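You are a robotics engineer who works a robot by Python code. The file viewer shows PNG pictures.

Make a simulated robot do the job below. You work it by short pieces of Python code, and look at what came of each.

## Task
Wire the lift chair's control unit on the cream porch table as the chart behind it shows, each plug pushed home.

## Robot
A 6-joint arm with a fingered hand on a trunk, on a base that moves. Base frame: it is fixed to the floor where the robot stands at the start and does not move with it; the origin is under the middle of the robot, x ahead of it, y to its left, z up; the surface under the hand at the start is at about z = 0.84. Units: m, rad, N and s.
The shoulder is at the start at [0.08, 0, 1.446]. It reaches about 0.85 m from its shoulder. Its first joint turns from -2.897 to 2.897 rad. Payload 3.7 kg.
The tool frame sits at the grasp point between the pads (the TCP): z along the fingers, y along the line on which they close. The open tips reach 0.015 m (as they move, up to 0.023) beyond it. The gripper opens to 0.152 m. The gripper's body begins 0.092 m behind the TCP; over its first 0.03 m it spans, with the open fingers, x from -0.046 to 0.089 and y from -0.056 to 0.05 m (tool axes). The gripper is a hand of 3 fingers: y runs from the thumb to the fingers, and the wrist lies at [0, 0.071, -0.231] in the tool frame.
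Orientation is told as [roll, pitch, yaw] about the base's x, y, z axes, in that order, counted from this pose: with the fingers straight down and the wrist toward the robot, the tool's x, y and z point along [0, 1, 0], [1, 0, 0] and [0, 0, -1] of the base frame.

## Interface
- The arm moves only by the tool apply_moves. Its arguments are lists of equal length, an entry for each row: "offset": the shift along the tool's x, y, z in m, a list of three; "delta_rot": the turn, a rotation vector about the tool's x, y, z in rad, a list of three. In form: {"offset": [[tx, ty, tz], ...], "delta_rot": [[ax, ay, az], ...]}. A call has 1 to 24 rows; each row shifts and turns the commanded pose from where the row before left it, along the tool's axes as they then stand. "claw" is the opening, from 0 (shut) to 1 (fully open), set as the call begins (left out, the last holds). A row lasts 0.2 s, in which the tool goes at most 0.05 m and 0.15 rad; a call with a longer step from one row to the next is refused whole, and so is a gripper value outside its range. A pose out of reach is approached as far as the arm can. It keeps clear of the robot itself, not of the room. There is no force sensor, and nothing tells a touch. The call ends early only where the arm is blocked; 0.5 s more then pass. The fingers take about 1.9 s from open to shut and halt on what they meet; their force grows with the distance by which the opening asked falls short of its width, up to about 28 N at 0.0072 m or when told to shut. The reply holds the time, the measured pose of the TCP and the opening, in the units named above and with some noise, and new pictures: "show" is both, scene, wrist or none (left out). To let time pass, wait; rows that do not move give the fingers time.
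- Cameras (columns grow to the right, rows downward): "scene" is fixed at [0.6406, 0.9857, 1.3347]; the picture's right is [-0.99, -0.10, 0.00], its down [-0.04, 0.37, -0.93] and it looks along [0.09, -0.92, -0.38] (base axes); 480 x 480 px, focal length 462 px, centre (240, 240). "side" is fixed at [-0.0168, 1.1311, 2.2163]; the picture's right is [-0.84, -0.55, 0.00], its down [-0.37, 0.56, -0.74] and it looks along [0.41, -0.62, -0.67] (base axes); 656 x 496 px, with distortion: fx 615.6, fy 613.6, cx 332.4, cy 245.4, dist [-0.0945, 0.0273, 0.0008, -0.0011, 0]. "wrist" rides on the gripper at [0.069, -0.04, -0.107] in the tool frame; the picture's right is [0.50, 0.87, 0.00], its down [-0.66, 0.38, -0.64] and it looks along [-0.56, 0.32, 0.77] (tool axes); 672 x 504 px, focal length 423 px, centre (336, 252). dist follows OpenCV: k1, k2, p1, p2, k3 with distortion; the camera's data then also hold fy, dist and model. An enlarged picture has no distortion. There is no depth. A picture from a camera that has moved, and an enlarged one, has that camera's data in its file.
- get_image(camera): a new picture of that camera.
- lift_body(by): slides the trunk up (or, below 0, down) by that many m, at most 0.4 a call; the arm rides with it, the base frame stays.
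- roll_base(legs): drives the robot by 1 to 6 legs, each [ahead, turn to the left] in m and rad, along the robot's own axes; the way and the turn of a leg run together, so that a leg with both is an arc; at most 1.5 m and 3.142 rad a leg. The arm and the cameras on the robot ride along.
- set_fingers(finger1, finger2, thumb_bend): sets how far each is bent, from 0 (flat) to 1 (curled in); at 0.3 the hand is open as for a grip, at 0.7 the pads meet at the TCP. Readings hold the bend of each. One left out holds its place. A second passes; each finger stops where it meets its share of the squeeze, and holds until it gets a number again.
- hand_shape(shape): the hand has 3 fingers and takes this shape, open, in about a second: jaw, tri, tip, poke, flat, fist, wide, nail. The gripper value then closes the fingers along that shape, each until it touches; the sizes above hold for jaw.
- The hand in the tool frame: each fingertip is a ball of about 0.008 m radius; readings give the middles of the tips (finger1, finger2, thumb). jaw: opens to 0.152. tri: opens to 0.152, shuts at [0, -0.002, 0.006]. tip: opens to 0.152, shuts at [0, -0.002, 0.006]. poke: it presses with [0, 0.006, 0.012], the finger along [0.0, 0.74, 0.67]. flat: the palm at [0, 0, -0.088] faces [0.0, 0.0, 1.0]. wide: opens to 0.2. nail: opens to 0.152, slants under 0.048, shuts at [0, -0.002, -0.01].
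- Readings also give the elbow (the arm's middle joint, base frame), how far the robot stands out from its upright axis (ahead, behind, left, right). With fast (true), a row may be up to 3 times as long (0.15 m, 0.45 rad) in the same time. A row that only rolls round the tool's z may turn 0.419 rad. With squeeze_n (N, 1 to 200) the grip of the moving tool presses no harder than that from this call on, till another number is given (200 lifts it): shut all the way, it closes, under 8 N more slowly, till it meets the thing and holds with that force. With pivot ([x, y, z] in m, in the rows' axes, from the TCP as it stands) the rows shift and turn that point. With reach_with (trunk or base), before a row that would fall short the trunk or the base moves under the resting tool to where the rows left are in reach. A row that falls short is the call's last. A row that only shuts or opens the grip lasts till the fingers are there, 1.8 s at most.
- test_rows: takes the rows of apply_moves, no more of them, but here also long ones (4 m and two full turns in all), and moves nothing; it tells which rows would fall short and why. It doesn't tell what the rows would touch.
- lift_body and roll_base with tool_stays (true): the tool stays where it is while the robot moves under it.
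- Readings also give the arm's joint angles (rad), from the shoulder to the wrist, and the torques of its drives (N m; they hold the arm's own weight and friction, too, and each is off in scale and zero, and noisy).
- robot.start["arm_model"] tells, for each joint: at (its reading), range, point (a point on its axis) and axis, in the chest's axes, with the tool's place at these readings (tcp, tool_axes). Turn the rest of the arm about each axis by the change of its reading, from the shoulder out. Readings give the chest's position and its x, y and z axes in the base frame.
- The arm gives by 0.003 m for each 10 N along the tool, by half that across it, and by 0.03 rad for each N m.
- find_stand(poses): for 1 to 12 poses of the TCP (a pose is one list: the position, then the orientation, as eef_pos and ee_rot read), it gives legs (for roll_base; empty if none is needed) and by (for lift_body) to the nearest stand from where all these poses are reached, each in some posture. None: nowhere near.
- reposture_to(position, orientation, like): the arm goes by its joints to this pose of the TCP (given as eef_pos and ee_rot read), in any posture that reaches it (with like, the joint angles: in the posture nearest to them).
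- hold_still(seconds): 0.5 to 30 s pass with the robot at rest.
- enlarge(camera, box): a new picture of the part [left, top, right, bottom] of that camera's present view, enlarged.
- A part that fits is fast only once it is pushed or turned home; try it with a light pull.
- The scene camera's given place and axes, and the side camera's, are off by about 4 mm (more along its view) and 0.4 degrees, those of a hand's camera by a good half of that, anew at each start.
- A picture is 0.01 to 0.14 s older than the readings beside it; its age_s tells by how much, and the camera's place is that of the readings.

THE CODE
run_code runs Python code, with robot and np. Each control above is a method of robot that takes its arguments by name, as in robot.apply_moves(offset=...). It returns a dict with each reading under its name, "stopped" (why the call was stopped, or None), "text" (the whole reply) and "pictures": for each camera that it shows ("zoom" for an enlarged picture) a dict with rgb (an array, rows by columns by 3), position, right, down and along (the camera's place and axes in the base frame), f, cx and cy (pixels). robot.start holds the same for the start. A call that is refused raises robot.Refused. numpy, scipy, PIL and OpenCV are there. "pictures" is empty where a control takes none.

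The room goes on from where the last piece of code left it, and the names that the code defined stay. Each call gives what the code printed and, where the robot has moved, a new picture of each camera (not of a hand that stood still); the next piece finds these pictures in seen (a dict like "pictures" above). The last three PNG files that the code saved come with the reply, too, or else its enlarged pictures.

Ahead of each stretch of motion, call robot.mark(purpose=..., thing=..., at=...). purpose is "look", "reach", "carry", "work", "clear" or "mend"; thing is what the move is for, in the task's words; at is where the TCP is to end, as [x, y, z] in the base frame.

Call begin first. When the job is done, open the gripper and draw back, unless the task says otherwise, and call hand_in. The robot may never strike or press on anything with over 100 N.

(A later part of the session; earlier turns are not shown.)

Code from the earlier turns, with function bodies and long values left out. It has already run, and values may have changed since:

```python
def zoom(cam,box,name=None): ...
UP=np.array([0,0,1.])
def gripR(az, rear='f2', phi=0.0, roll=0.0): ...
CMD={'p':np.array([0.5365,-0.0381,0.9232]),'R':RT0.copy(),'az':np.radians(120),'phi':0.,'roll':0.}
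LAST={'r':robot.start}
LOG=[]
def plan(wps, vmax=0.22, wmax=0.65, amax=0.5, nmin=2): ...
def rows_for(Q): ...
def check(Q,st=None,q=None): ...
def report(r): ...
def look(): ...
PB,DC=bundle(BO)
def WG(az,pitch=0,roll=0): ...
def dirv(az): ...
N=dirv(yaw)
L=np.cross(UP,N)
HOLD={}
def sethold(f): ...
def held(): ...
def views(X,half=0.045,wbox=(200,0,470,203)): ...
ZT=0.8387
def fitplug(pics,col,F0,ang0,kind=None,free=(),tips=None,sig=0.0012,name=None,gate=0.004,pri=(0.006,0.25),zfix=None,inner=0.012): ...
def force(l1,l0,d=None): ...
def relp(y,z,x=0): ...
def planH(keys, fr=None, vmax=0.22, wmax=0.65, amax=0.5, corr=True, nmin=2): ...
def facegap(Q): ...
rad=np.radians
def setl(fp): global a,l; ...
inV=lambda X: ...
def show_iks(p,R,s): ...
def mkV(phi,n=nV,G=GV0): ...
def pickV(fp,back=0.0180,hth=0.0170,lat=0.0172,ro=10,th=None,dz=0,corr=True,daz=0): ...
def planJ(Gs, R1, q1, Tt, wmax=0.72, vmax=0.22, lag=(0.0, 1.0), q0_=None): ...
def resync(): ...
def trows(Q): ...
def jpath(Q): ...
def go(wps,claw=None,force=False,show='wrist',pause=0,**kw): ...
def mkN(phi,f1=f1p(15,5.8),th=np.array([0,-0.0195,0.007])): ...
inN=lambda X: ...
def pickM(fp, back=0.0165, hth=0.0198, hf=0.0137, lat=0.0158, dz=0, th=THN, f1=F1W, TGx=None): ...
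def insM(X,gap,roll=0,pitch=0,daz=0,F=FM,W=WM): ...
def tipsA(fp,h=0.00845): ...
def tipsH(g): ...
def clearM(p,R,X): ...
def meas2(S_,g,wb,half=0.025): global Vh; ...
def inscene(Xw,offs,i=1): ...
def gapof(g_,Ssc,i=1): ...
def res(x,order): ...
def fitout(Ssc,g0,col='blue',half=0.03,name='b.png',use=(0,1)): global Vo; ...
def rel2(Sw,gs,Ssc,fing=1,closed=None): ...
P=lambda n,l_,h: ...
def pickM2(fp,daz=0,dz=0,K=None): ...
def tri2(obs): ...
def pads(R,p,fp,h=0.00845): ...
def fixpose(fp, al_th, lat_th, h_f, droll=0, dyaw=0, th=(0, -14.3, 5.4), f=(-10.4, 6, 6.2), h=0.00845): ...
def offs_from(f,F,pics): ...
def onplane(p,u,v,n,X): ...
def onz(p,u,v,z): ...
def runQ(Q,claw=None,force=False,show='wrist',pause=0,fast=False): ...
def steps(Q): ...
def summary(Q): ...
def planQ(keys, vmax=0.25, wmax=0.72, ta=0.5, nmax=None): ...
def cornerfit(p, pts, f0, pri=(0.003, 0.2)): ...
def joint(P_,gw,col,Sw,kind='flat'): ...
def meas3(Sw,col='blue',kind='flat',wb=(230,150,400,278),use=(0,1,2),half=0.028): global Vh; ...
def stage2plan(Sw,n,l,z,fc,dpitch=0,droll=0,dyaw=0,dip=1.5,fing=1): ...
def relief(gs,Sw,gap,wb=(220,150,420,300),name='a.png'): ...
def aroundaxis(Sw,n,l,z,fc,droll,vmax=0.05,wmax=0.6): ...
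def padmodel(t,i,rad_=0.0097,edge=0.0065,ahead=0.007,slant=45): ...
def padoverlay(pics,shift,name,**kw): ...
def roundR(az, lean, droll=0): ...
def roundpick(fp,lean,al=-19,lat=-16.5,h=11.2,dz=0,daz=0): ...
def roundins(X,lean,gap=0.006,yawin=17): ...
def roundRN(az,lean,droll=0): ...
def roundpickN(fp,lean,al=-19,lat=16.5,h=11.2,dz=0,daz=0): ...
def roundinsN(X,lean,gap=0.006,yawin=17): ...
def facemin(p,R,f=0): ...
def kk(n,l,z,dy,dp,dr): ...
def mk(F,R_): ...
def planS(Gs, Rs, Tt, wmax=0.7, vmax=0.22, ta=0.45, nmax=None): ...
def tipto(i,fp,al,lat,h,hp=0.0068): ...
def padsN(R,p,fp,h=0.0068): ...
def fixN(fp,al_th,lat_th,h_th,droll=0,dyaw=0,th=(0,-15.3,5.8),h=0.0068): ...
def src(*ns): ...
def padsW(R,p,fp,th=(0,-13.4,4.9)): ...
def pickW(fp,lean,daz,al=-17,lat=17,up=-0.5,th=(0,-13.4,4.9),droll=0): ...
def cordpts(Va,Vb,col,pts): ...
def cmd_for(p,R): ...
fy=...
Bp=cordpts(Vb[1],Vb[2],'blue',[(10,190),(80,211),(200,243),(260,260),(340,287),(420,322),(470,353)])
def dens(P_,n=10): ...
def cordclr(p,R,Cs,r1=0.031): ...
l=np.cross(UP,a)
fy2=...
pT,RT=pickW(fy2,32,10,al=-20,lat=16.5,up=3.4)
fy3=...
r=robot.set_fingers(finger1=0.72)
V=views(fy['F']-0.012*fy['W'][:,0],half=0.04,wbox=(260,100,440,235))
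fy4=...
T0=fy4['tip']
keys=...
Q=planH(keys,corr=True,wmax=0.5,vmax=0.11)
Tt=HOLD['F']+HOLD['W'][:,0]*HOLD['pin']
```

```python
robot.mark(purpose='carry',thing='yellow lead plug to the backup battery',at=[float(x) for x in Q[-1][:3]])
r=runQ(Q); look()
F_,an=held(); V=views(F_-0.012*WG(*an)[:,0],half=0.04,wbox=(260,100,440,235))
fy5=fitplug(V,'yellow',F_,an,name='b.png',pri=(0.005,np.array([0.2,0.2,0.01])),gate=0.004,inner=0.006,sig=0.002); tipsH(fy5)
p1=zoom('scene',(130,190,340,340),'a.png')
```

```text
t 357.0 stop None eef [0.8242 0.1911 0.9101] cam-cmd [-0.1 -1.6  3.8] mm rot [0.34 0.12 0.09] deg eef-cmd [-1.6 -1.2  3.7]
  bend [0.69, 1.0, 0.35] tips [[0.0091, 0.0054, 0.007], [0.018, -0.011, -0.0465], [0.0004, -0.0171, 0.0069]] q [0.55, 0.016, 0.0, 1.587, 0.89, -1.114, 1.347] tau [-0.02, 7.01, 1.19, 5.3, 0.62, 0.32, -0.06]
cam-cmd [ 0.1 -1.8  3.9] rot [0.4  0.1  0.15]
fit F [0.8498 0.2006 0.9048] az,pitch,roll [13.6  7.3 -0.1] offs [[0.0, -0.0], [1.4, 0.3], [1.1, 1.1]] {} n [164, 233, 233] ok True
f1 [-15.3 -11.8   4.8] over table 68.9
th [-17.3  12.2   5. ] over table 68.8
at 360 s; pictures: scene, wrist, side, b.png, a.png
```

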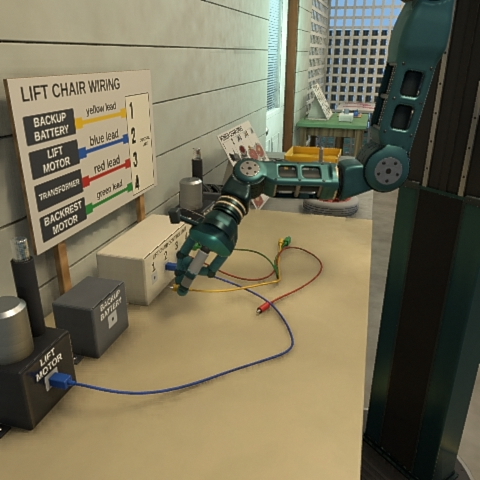

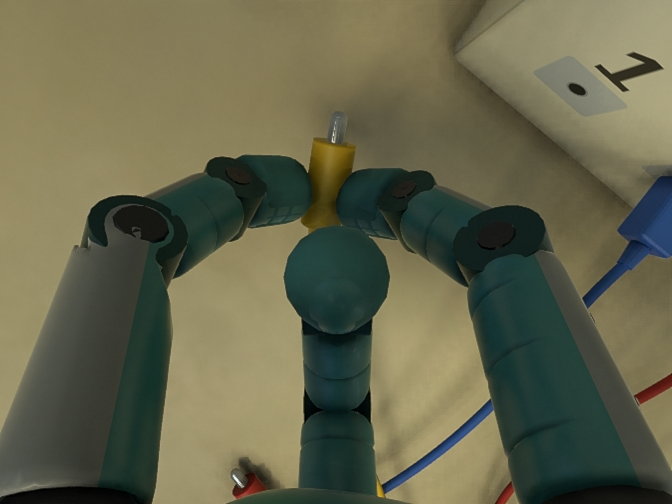

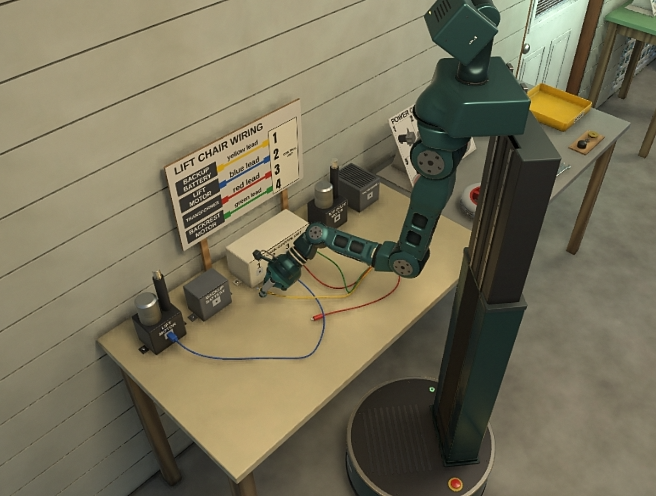

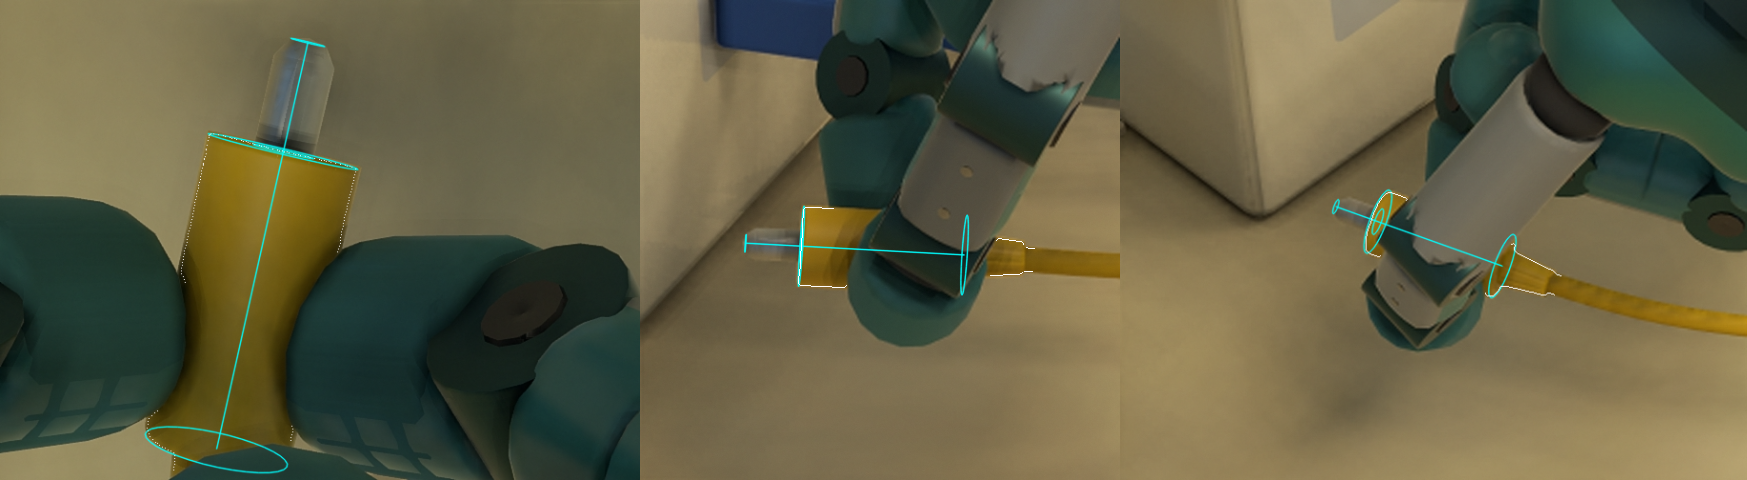

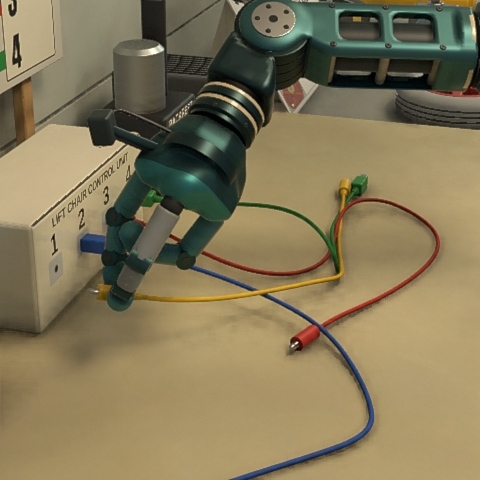

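```python
g=robot.get_image(camera='wrist'); im=g['pictures']['wrist']['rgb'].astype(int)[135:175,310:360]
yel=((im[...,0]>1.6*im[...,2]+25)&(im[...,1]>1.3*im[...,2]+15)&(im[...,2]<45)).sum()
if yel>600:
    robot.mark(purpose='mend',thing='yellow lead plug creeping in the pinch',at=[float(x) for x in CMD['p']-0.054*UP])
    Q=np.array([np.r_[CMD['p']-z*UP,CMD['az'],CMD['phi'],CMD['roll']] for z in (0.016,0.038,0.054)])
    off,rot=rows_for(Q); r=robot.apply_moves(offset=off,delta_rot=rot,show='wrist'); CMD['p']=Q[-1][:3].copy(); report(r)
print(yel,{k:v for k,v in g.items() if k!='pictures'})
```

```text
t 363.7 stop None eef [0.8249 0.1908 0.8567] cam-cmd [ 1.1 -1.4  5.8] mm rot [ 0.53 -0.19  0.27] deg eef-cmd [-0.9 -1.5  4.3]
  bend [0.7, 1.0, 0.67] tips [[0.0067, 0.0039, 0.0056], [0.018, -0.011, -0.0465], [0.0, -0.0168, 0.0064]] q [0.553, 0.052, 0.0, 1.333, 0.997, -0.988, 1.138] tau [0.4, 5.07, 1.23, 2.19, 0.04, 0.05, 0.27]
1269 {'stopped': None, 'text': 'taken', 'taken': ''}
at 364 s; pictures: scene, wrist, side
```

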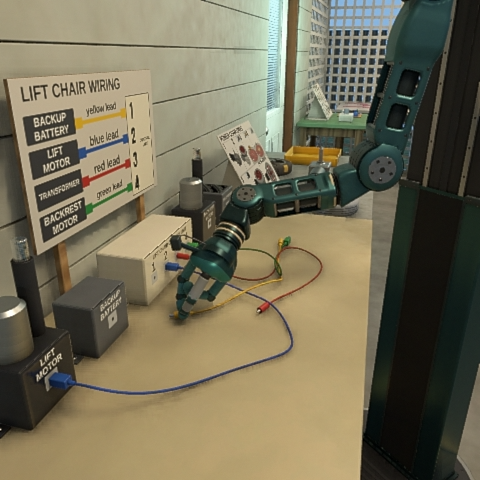

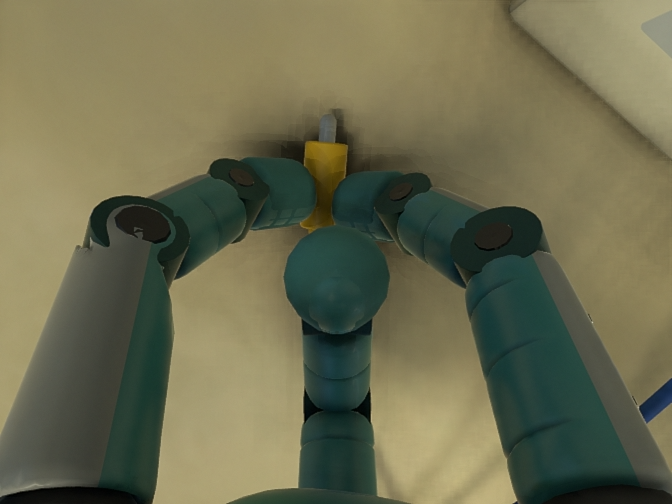

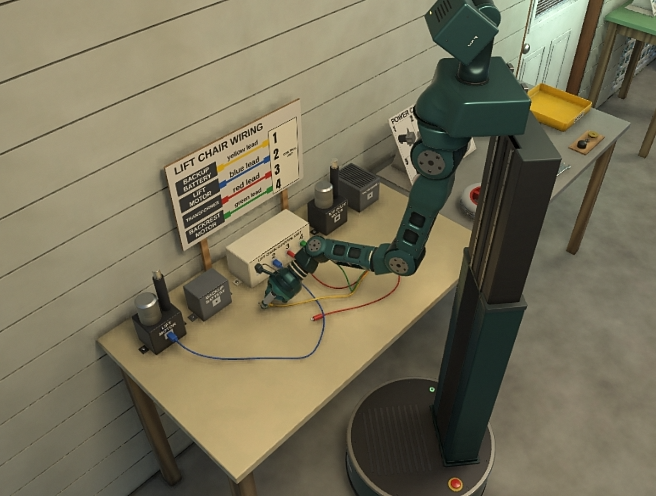

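```python
look(); force(LOG[-1],LOG[-2])
F0=fy5['F'].copy(); F0[2]=ZT+0.0075
V=views(F0-0.012*fy5['W'][:,0],half=0.04,wbox=(240,100,420,235))
fy6=fitplug(V,'yellow',F0,[rad(20),rad(2),0],name='b.png',pri=(0.005,np.array([0.2,0.2,0.01])),gate=0.004,inner=0.006,sig=0.002); tipsH(fy6); print(fy6['F'][2]-ZT)
print(robot.start.keys()); print(LAST['r']['text'])
print([ (l['t'],l['bend'],l['fingertips'][0],l['fingertips'][2]) for l in LOG if l['bend'][1]>0.95 and l['bend'][0]>0.66][:40])
```

```text
cam-cmd [ 1.1 -1.4  5.8] rot [ 0.53 -0.19  0.27]
dtau [ 0.42 -1.94 -3.11 -0.58 -0.27  0.33] per N along n [ 0.219  0.583  0.259 -0.03   0.214 -0.08 ] F(n,l,z) [ 1.4  1.3 -8.5] n only -2.3
fit F [0.8492 0.2044 0.8468] az,pitch,roll [21.4 -0.2  0. ] offs [[-0.0, -0.0], [0.3, -1.2], [0.2, -0.3]] {} n [143, 140, 209] ok True
f1 [-19.  -10.8   9. ] over table 17.2
th [-16.5  10.8   8.8] over table 17.0
0.008119494508345593
dict_keys(['stopped', 'text', 't', 'eef_pos', 'ee_rot', 'opening', 'shape', 'bend', 'fingertips', 'joint angles', 'joint torques', 'elbow', 'trunk travel left (down, up)', 'robot x, y, heading', 'stands out', 'chest position', 'chest axes', 'pictures', 'arm_model'])
t: 363.7
eef_pos: [0.8249, 0.1908, 0.8567]
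ee_rot: [0.502, 0.18, -1.574]
opening: 0.0065
shape: fingers
bend: [0.7, 1.0, 0.67]
fingertips: [[0.0067, 0.0039, 0.0056], [0.018, -0.011, -0.0465], [0.0, -0.0168, 0.0064]]
joint angles: [0.553, 0.052, 0.0, 1.333, 0.997, -0.988, 1.138]
joint torques: [0.4, 5.07, 1.23, 2.19, 0.04, 0.05, 0.27]
elbow: [0.4644, 0.0518, 1.1248]
joints allow a turn about the tool's z of: [0.873, -4.887]
trunk travel left (down, up): [-0.827, 0.013]
robot x, y, heading: [0.3482, 0.0, 0.675]
stands out: [0.528, 0.268, 0.304, 0.304]
chest position: [0.3496, -0.0008, 1.4644]
chest axes: [[0.7818, 0.6236, 0.001], [-0.6236, 0.7818, -0.0004], [-0.001, -0.0003, 1.0]]
[(29.9, [0.72, 0.96, 0.81], [0.0054, 0.0036, 0.0003], [-0.0002, 0.0107, -0.0114]), (175.6, [0.74, 1.0, 0.34], [0.0, 0.0002, 0.0013], [-0.0001, -0.0263, 0.0093]), (177.6, [0.73, 1.0, 0.35], [0.0012, 0.0012, 0.0012], [0.0001, -0.0182, 0.0066]), (331.9, [0.68, 1.0, 0.35], [0.0084, 0.0051, 0.0063], [-0.0001, -0.0177, 0.0066]), (333.0, [0.69, 1.0, 0.35], [0.0084, 0.0051, 0.0063], [-0.0001, -0.0177, 0.0066]), (337.4, [0.72, 1.0, 0.68], [0.003, 0.0017, 0.0035], [-0.0004, -0.0134, 0.0049]), (339.1, [0.72, 1.0, 0.68], [0.003, 0.0017, 0.0035], [-0.0004, -0.0134, 0.0049]), (345.4, [0.73, 1.0, 0.68], [0.0016, 0.0011, 0.0025], [-0.0004, -0.0134, 0.0049]), (347.1, [0.72, 1.0, 0.68], [0.0042, 0.0017, 0.0035], [-0.0004, -0.0134, 0.0049]), (347.9, [0.72, 1.0, 0.68], [0.0042, 0.0017, 0.0035], [-0.0004, -0.0134, 0.0049]), (354.3, [0.69, 1.0, 0.35], [0.0091, 0.0054, 0.007], [0.0004, -0.0171, 0.0069]), (357.0, [0.69, 1.0, 0.35], [0.0091, 0.0054, 0.007], [0.0004, -0.0171, 0.0069]), (363.7, [0.7, 1.0, 0.67], [0.0067, 0.0039, 0.0056], [0.0, -0.0168, 0.0064])]
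at 364 s; pictures: b.png
```

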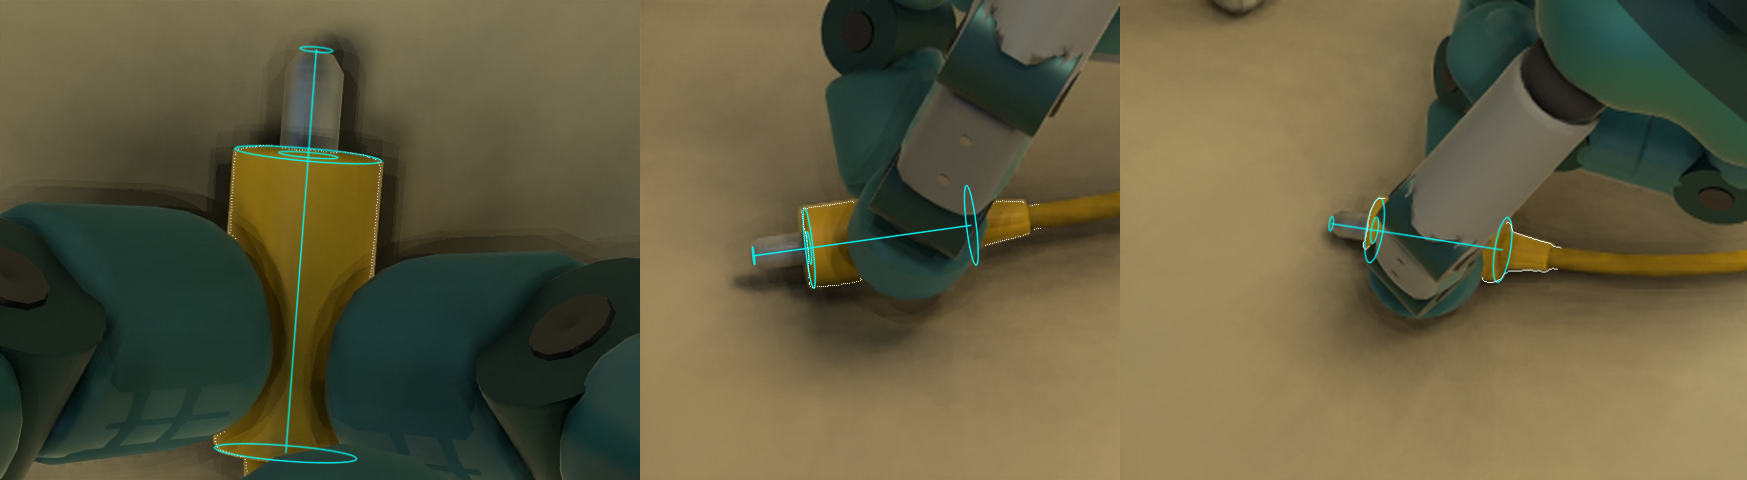

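```python
import linecache,re
ks=[k for k in linecache.cache if not k.startswith('/usr')]
print(len(ks),ks[:3],ks[-3:])
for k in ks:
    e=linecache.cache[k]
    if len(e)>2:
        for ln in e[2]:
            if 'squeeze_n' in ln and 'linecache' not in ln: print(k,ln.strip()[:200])
print([(l['t'],l['bend'],l['fingertips']) for l in LOG if 25<l['t']<62 and max(l['bend'][:2])>0.66][:30])
```

```text
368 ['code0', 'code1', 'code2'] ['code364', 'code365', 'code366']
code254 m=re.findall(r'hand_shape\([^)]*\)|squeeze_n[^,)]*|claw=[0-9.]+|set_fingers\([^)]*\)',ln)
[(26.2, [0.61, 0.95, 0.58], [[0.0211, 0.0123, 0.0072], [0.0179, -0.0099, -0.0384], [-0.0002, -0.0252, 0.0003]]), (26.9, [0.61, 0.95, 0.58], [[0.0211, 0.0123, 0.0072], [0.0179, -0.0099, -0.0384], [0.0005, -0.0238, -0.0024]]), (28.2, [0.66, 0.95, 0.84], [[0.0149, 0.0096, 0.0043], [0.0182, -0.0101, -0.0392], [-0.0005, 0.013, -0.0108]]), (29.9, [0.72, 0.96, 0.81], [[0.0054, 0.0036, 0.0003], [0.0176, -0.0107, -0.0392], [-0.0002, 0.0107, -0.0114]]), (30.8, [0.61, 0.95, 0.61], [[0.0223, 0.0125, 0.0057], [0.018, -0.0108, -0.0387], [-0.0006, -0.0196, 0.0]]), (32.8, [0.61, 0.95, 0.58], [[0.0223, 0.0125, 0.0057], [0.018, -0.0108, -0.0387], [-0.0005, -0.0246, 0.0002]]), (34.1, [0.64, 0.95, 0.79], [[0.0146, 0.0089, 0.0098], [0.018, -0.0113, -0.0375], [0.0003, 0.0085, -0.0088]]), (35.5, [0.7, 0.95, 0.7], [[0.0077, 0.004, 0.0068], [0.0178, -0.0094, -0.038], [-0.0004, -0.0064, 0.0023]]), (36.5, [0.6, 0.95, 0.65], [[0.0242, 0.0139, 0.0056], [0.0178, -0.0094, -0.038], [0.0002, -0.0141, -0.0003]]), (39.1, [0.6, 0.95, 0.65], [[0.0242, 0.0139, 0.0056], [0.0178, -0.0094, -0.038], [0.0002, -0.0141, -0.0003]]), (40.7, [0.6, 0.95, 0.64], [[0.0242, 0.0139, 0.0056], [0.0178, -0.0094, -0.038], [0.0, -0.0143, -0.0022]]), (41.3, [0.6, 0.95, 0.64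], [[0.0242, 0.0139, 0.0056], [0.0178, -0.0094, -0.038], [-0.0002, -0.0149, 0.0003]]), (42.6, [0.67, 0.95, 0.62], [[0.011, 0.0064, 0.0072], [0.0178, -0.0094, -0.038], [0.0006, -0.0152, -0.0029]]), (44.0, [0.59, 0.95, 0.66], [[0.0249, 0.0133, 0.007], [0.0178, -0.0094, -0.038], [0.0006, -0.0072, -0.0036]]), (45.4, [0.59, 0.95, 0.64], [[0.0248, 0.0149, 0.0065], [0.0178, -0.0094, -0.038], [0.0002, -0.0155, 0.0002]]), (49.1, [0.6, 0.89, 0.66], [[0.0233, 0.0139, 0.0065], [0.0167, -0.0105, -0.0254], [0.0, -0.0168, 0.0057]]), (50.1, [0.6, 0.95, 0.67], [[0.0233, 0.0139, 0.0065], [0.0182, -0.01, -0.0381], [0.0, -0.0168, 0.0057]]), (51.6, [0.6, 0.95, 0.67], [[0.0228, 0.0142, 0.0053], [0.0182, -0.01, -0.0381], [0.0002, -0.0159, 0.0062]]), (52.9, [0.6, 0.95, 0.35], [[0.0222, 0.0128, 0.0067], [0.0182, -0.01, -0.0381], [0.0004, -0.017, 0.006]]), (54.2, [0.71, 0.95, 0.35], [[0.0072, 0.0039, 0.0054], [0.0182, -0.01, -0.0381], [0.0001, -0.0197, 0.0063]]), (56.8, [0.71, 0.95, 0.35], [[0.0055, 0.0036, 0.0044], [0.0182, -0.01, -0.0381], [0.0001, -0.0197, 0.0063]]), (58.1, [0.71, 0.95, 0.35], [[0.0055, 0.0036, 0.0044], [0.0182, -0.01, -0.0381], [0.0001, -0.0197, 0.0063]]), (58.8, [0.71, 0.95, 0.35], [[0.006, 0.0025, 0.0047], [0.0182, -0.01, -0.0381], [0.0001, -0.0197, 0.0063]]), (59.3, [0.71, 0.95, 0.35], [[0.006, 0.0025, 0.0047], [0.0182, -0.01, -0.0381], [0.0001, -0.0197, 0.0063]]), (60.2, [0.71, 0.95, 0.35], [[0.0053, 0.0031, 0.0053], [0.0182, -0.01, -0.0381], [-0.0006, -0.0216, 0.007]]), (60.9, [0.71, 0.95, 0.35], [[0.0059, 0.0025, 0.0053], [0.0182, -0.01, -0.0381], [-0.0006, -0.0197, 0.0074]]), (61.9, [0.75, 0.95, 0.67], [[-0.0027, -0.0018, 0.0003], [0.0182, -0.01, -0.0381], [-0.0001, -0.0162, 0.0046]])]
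at 364 s; pictures: none, as the robot has not moved
```

```python
r=robot.set_fingers(finger1=0.6); report(r); look()
V=views(F0-0.012*fy5['W'][:,0],half=0.04,wbox=(240,100,420,235))
fy6=fitplug(V,'yellow',fy6['F'],fy6['ang'],name='b.png',pri=(0.005,np.array([0.2,0.2,0.01])),gate=0.004,inner=0.006,sig=0.002); tipsH(fy6); print(fy6['F'][2]-ZT)
```

```text
t 364.6 stop None eef [0.8239 0.1895 0.8535] eef-cmd [-1.9 -2.8  1.1]
  bend [0.61, 1.0, 0.35] tips [[0.0231, 0.0127, 0.0062], [0.018, -0.011, -0.0465], [0.0, -0.0168, 0.0064]] q [0.552, 0.051, 0.0, 1.33, 0.995, -0.986, 1.14] tau [-0.69, 6.66, 1.27, 5.64, 0.38, 0.15, 0.07]
cam-cmd [-0.4 -1.9  3.3] rot [0.4  0.11 0.19]
fit F [0.8456 0.2048 0.8459] az,pitch,roll [41.2 -1.2  0. ] offs [[-0.0, -0.0], [0.9, -0.6], [0.2, 0.0]] {} n [154, 192, 157] ok True
f1 [-16.3 -22.9  12.8] over table 20.3
th [-10.9  13.7   7. ] over table 14.4
0.00718580288941173
at 365 s; pictures: scene, wrist, side, b.png
```

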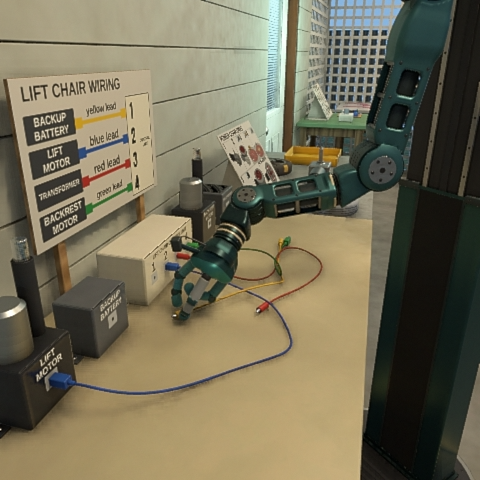

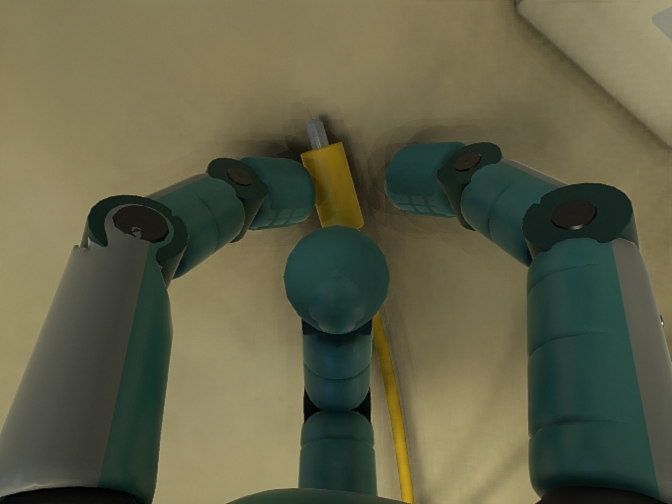

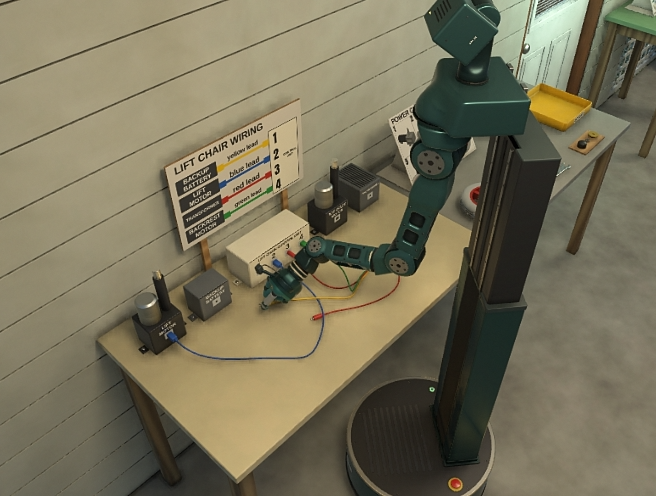

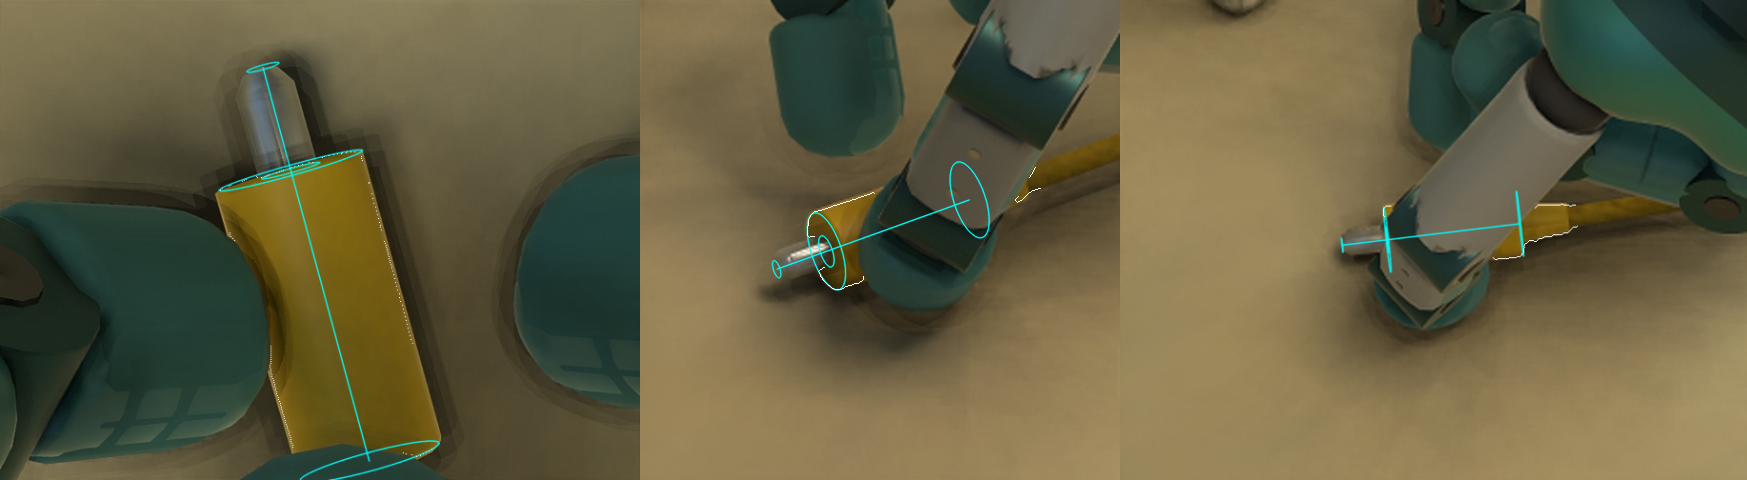

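```python
def runS(Q,sq=None,show='wrist',claw=None):
    off,rot=rows_for(Q); a_=dict(offset=off,delta_rot=rot,show=show)
    if sq: a_['squeeze_n']=sq
    if claw is not None: a_['claw']=claw
    r=robot.apply_moves(**a_); k=Q[-1]; CMD.update(p=k[:3].copy(),az=k[3],phi=k[4],roll=k[5],R=gripR(k[3],'f2',k[4],k[5]))
    report(r)
    if r['stopped']: look(); resync(); raise RuntimeError(r['text'])
    return r
f_=dict(fy6); f_['ang']=np.array([fy6['ang'][0],0,0]); f_['W']=WG(*f_['ang'])
pT,RT=pickW(f_,32,6,al=-19.5,lat=16.2,up=4.6,th=(0,-16.8,6.4)); padsW(RT,pT,f_,th=(0,-16.8,6.4))
Q=plan([cmd_for(pT,RT)],vmax=0.04,wmax=0.4); print(check(Q),facemin(pT,RT,0))
r=runS(Q,sq=8); look()
V=views(F0-0.012*fy6['W'][:,0],half=0.04,wbox=(240,100,420,235))
fy7=fitplug(V,'yellow',fy6['F'],fy6['ang'],name='b.png',pri=(0.005,np.array([0.2,0.2,0.01])),gate=0.004,inner=0.006,sig=0.002); tipsH(fy7); print(fy7['F'][2]-ZT); padsW(LAST['R'],LAST['p'],fy7,th=(0,-16.8,6.4))
```

```text
th now [-19.5  16.2   4.6]
th shut [-18.9  17.    4.4]
f1 r27 [-13.8 -21.3   9.5]
f1 r20 [-17.  -15.5   7.3]
f1 r11 [-21.1  -8.    4.5]
{'n': 5, 'margin': 0.702, 'err': 0.0, 'jump': 0.08, 'q': array([ 0.68,  0.18,  1.11,  1.08, -1.31,  0.79])} 55.5
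t 366.0 stop None eef [0.8224 0.1861 0.8515] cam-cmd [ 0.7 -2.8  4.2] mm rot [0.32 0.13 0.25] deg eef-cmd [-0.6 -2.1  2.6]
  bend [0.6, 1.0, 0.35] tips [[0.0237, 0.0138, 0.0058], [0.018, -0.011, -0.0465], [0.0, -0.0168, 0.0064]] q [0.691, 0.164, 0.0, 1.143, 1.08, -1.326, 0.803] tau [0.39, 7.64, 0.86, 4.31, 0.47, -0.1, -0.02]
cam-cmd [ 0.7 -2.8  4.2] rot [0.32 0.13 0.25]
fit F [0.846  0.2036 0.8462] az,pitch,roll [42.7  1.2  0. ] offs [[-0.0, -0.0], [0.6, -0.9], [0.5, -0.3]] {} n [146, 144, 219] ok True
f1 [-13.6 -21.6  10.9] over table 18.0
th [-18.3  16.4   5.6] over table 12.7
0.00747306254368485
th now [-18.3  16.4   5.6]
th shut [-17.7  17.2   5.3]
f1 r27 [-13.4 -21.2  10.4]
f1 r20 [-16.6 -15.3   8.3]
f1 r11 [-20.6  -7.7   5.5]
at 366 s; pictures: scene, wrist, side, b.png
```

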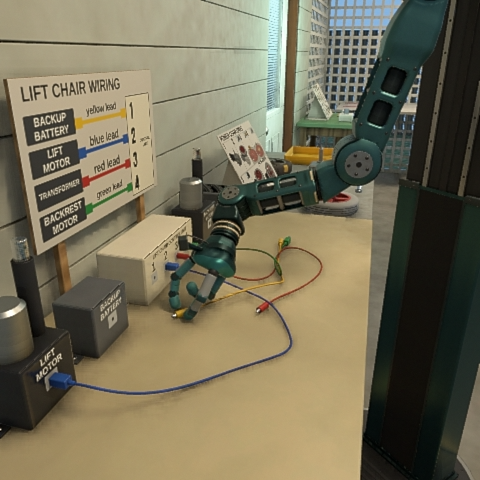

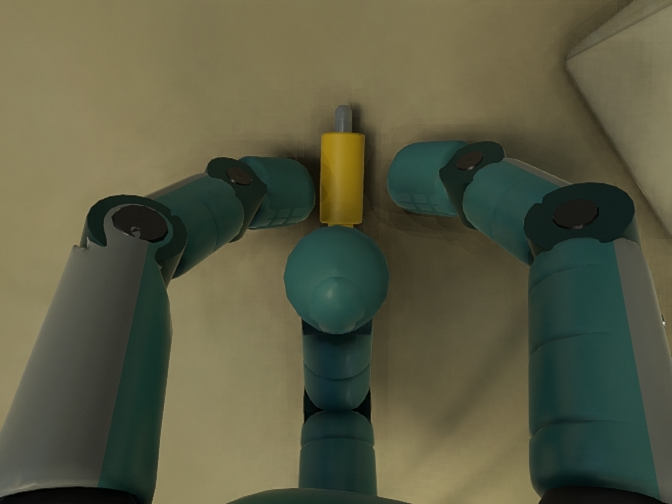

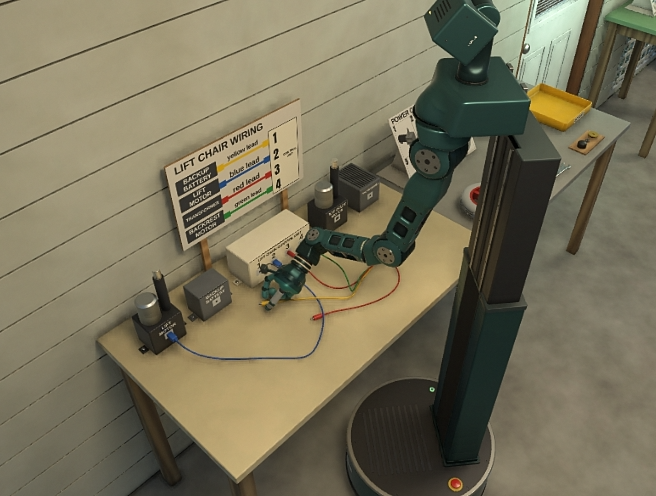

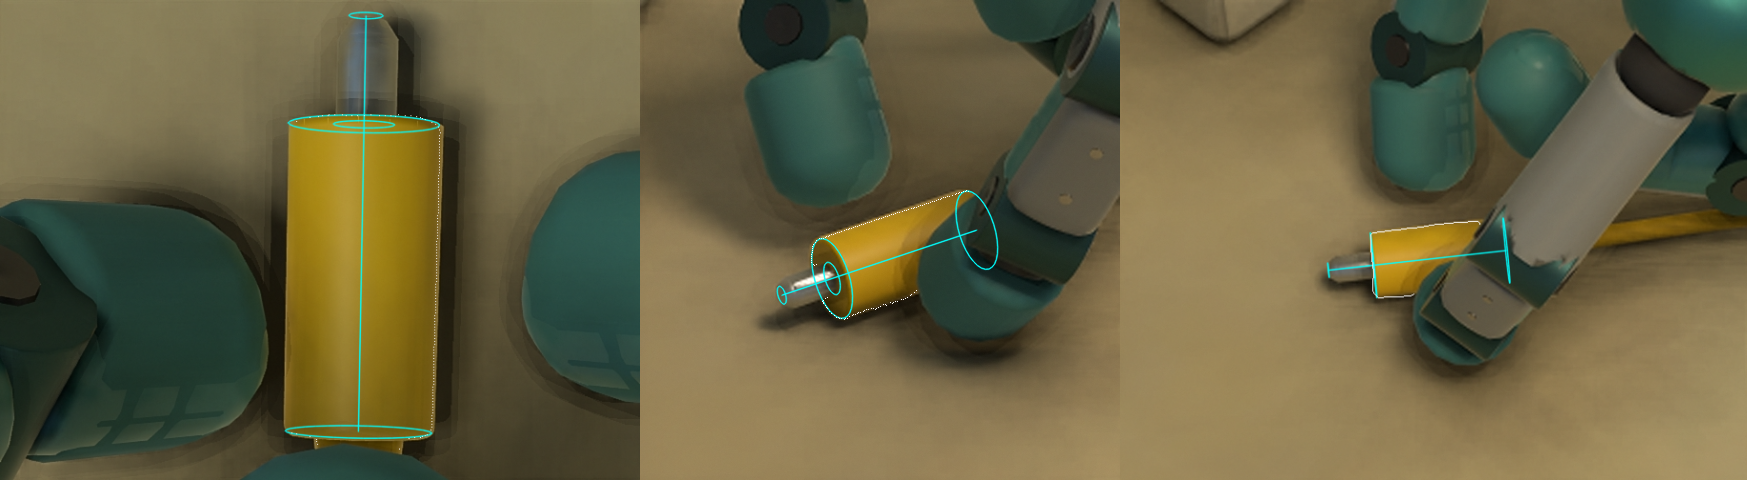

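```python
setl(fy7); r=go([relp(-0.5,-2.8,0.8)],vmax=0.04); force(LOG[-1],LOG[-2])
r=robot.set_fingers(finger1=0.72); report(r); look(); force(LOG[-1],LOG[-3])
V=views(F0-0.012*fy6['W'][:,0],half=0.04,wbox=(240,100,420,235))
fy8=fitplug(V,'yellow',fy7['F']+0.003*l,fy7['ang'],name='b.png',pri=(0.005,np.array([0.2,0.2,0.01])),gate=0.004,inner=0.006,sig=0.002); tipsH(fy8); print(fy8['F'][2]-ZT)
```

```text
t 366.4 stop None eef [0.8224 0.1864 0.8511] cam-cmd [-0.2 -2.7  6.2] mm rot [0.41 0.   0.21] deg eef-cmd [-1.5 -2.   5. ]
  bend [0.6, 1.0, 0.35] tips [[0.0237, 0.0138, 0.0058], [0.018, -0.011, -0.0465], [0.0, -0.0168, 0.0064]] q [0.691, 0.168, 0.0, 1.133, 1.084, -1.325, 0.796] tau [0.28, 5.81, 1.17, 1.9, -0.27, 0.12, 0.28]
dtau [-0.11 -1.83 -2.41 -0.74  0.22  0.3 ] per N along n [ 0.217  0.606  0.28   0.017  0.229 -0.073] F(n,l,z) [ 1.4  1.9 -7.7] n only -1.0
t 367.7 stop None eef [0.8235 0.1853 0.8503] eef-cmd [-0.4 -3.1  4.2]
  bend [0.64, 1.0, 0.36] tips [[0.0157, 0.0085, 0.0087], [0.018, -0.011, -0.0465], [0.0, -0.0168, 0.0064]] q [0.693, 0.171, 0.0, 1.126, 1.086, -1.326, 0.794] tau [0.17, 6.09, 1.21, 3.0, -0.34, 0.3, 0.16]
cam-cmd [ 0.3 -2.7  6.1] rot [0.5  0.04 0.25]
dtau [-0.22 -1.55 -1.31 -0.81  0.4   0.18] per N along n [ 0.216  0.607  0.28   0.018  0.229 -0.073] F(n,l,z) [ 2.1  1.1 -6.8] n only 0.0
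fit F [0.845  0.2039 0.8465] az,pitch,roll [41.9  1.2  0. ] offs [[-0.0, -0.0], [0.5, -1.1], [0.7, -0.4]] {} n [134, 254, 211] ok True
f1 [-14.6 -14.6   4.6] over table 12.0
th [-17.5  15.1   4.5] over table 11.9
0.007758876190790076
at 368 s; pictures: scene, wrist, side, b.png
```

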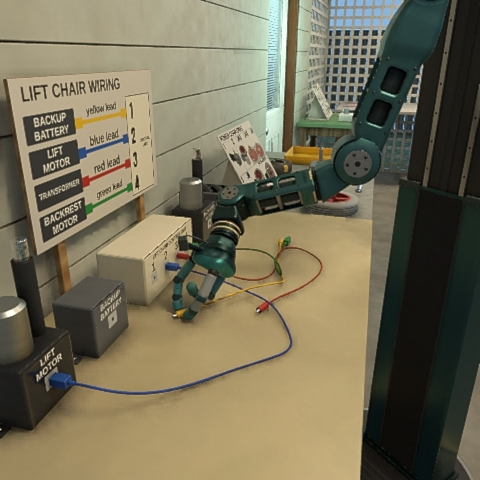

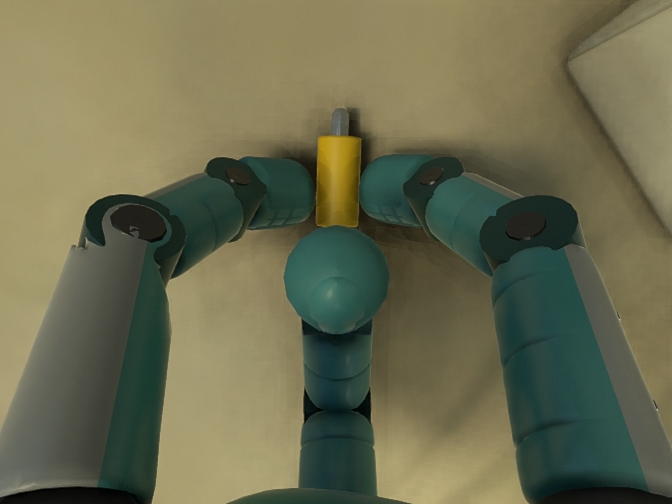

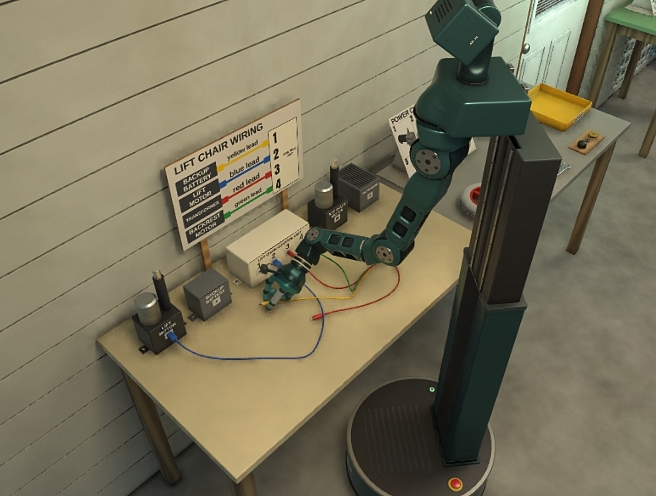

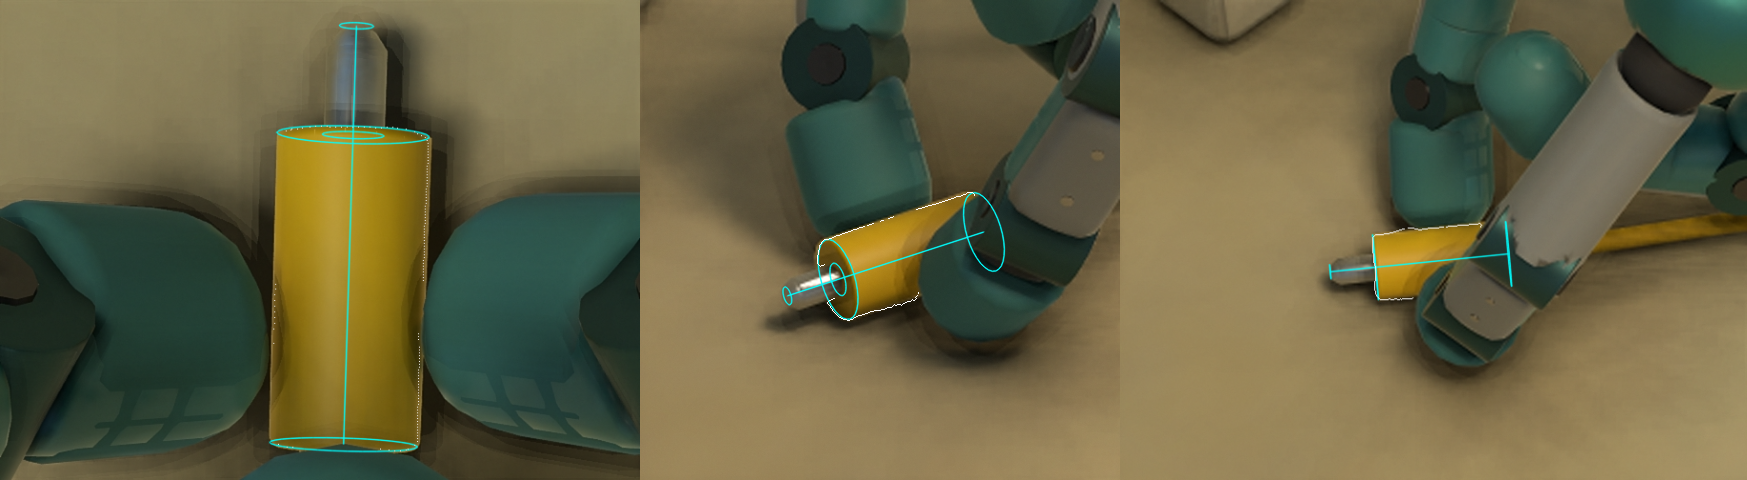

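```python
Q=plan([relp(0,2.6,0)],vmax=0.04); Q=np.vstack([Q,Q[-1:],Q[-1:]]); r=runS(Q); look(); force(LOG[-1],LOG[-4])
V=views(F0-0.012*fy6['W'][:,0],half=0.04,wbox=(240,100,420,235))
fy8=fitplug(V,'yellow',fy8['F'],fy8['ang'],name='b.png',pri=(0.005,np.array([0.2,0.2,0.01])),gate=0.004,inner=0.006,sig=0.002); tipsH(fy8); print(fy8['F'][2]-ZT)
```

```text
t 368.7 stop None eef [0.8224 0.1863 0.853 ] cam-cmd [ 0.4 -3.3  3.3] mm rot [0.29 0.08 0.24] deg eef-cmd [-1.5 -2.1  4.3]
  bend [0.66, 1.0, 0.35] tips [[0.0133, 0.0071, 0.0068], [0.018, -0.011, -0.0465], [0.0, -0.0168, 0.0064]] q [0.691, 0.168, 0.0, 1.136, 1.08, -1.325, 0.799] tau [-0.51, 6.99, 0.91, 3.03, 0.23, -0.01, 0.27]
cam-cmd [ 0.4 -3.3  3.3] rot [0.29 0.08 0.24]
dtau [-0.9  -0.65 -1.28 -0.24  0.09  0.29] per N along n [ 0.216  0.606  0.279  0.016  0.229 -0.073] F(n,l,z) [ 0.8  2.4 -4.9] n only -0.9
fit F [0.8438 0.2038 0.8456] az,pitch,roll [40.7  1.4  0. ] offs [[0.0, -0.0], [0.6, -0.4], [0.8, -0.0]] {} n [130, 226, 194] ok True
f1 [-15.9 -13.8   5.9] over table 12.5
th [-17.1  13.5   5. ] over table 11.6
0.0069447438489856905
at 369 s; pictures: scene, wrist, side, b.png
```

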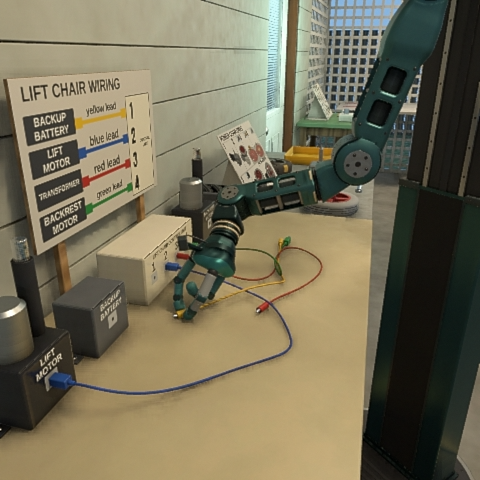

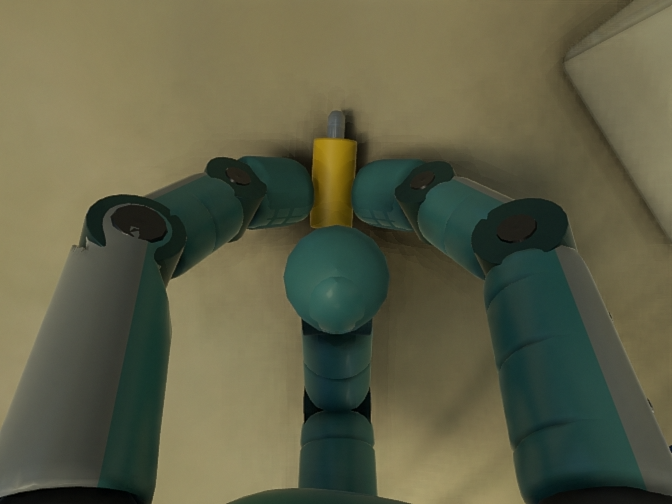

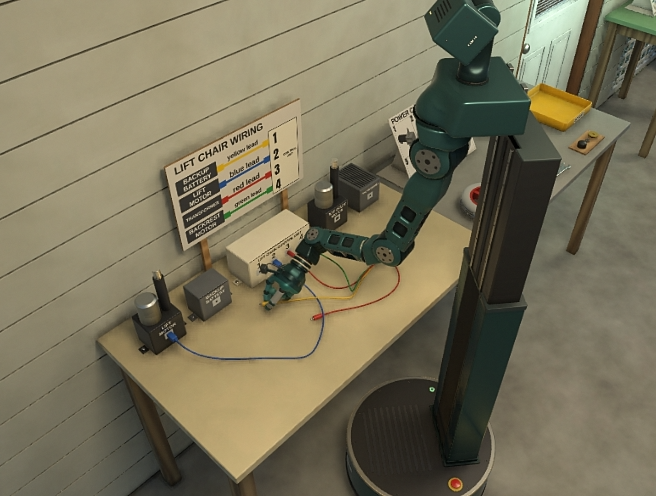

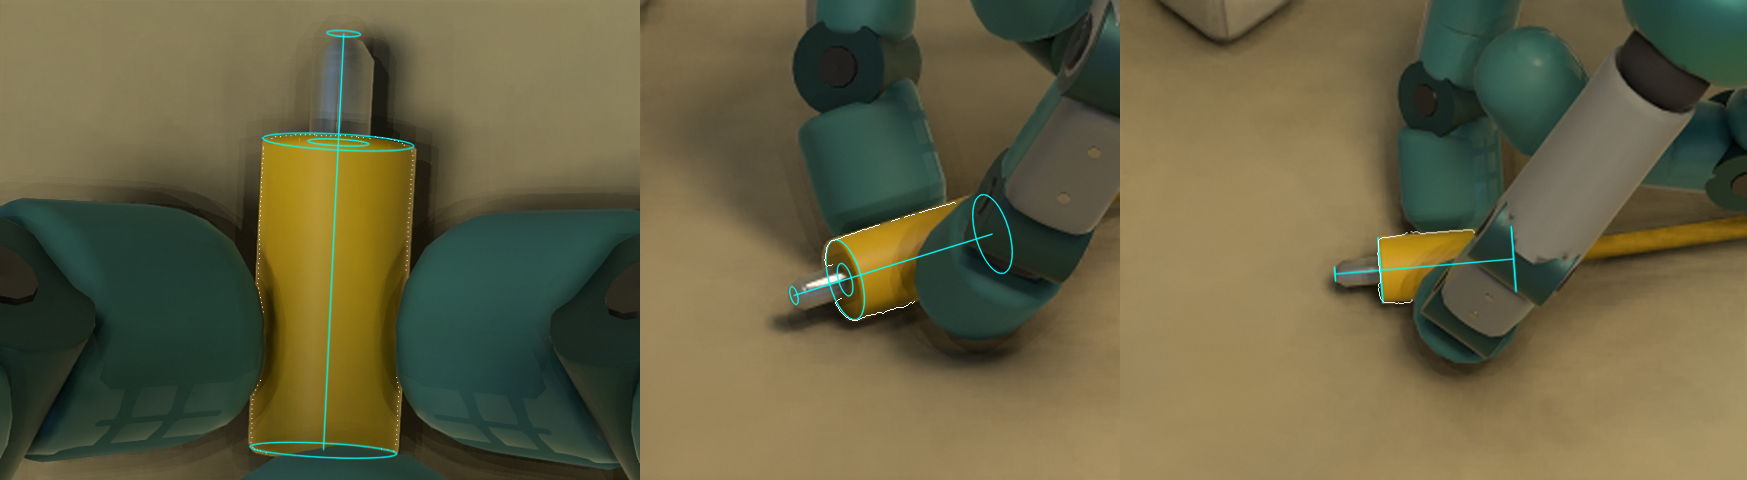

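```python
sethold(fy8); HY2=dict(HOLD); print(HOLD)
T0=fy8['tip']; Sb=PB['bb']
keys=[(T0+0.012*dirv(rad(60))+0.009*UP,rad(38),0,0),(np.r_[(Sb-0.045*N-0.03*L)[:2],ZT+0.019],rad(16),0,0),(np.r_[(Sb-0.022*N)[:2],ZT+0.022],rad(-6),0,0)]
Q=planH(keys,corr=True,wmax=0.6,vmax=0.11); print(len(Q),check(Q),[facemin(k[:3],gripR(k[3],'f2',k[4],k[5]),0) for k in Q],(facegap(Q)*1000).round(0))
robot.mark(purpose='carry',thing='yellow lead plug to the backup battery',at=[float(x) for x in Q[-1][:3]])
r=runS(Q)
F_,an=held(); V=views(F_-0.012*WG(*an)[:,0],half=0.04,wbox=(240,100,420,235))
fy9=fitplug(V,'yellow',F_,an,name='b.png',pri=(0.005,np.array([0.2,0.2,0.01])),gate=0.004,inner=0.006,sig=0.002); tipsH(fy9)
```

```text
{'F': array([ 0.0166, -0.0101,  0.0198]), 'W': array([[ 0.7656, -0.4371,  0.4719],
       [-0.3839, -0.8992, -0.2102],
       [ 0.5162, -0.0203, -0.8562]]), 'kind': 'round', 'pin': 0.0094}
9 {'n': 9, 'margin': 0.489, 'err': 0.0, 'jump': 0.42, 'q': array([ 0.08,  0.32,  0.98,  0.03, -0.28,  2.51])} [np.float64(53.4), np.float64(52.0), np.float64(52.0), np.float64(52.0), np.float64(49.8), np.float64(47.0), np.float64(44.0), np.float64(40.3), np.float64(38.1)] [74. 68. 63. 58. 53. 47. 40. 34. 31.]
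t 371.1 stop None eef [0.8777 0.3027 0.8675] cam-cmd [ 0.2 -4.2  3.7] mm rot [0.15 0.19 0.12] deg eef-cmd [-1.5 -4.1  3.3]
  bend [0.68, 1.0, 0.35] tips [[0.0108, 0.006, 0.0063], [0.018, -0.011, -0.0465], [0.0, -0.0168, 0.0064]] q [0.079, 0.295, 0.0, 1.026, 0.051, -0.3, 2.499] tau [-0.13, 9.95, 1.03, 5.58, -0.09, 0.84, -0.08]
fit F [0.9062 0.3011 0.861 ] az,pitch,roll [-6.1 -0.1 -0.2] offs [[0.0, 0.0], [0.0, 0.0], [0.0, 0.0]] {} n [0, 0, 0] ok False
f1 [-17.6 -11.7   5.4] over table 27.7
th [-17.1  13.5   5. ] over table 27.3
at 371 s; pictures: scene, wrist, side, b.png
```

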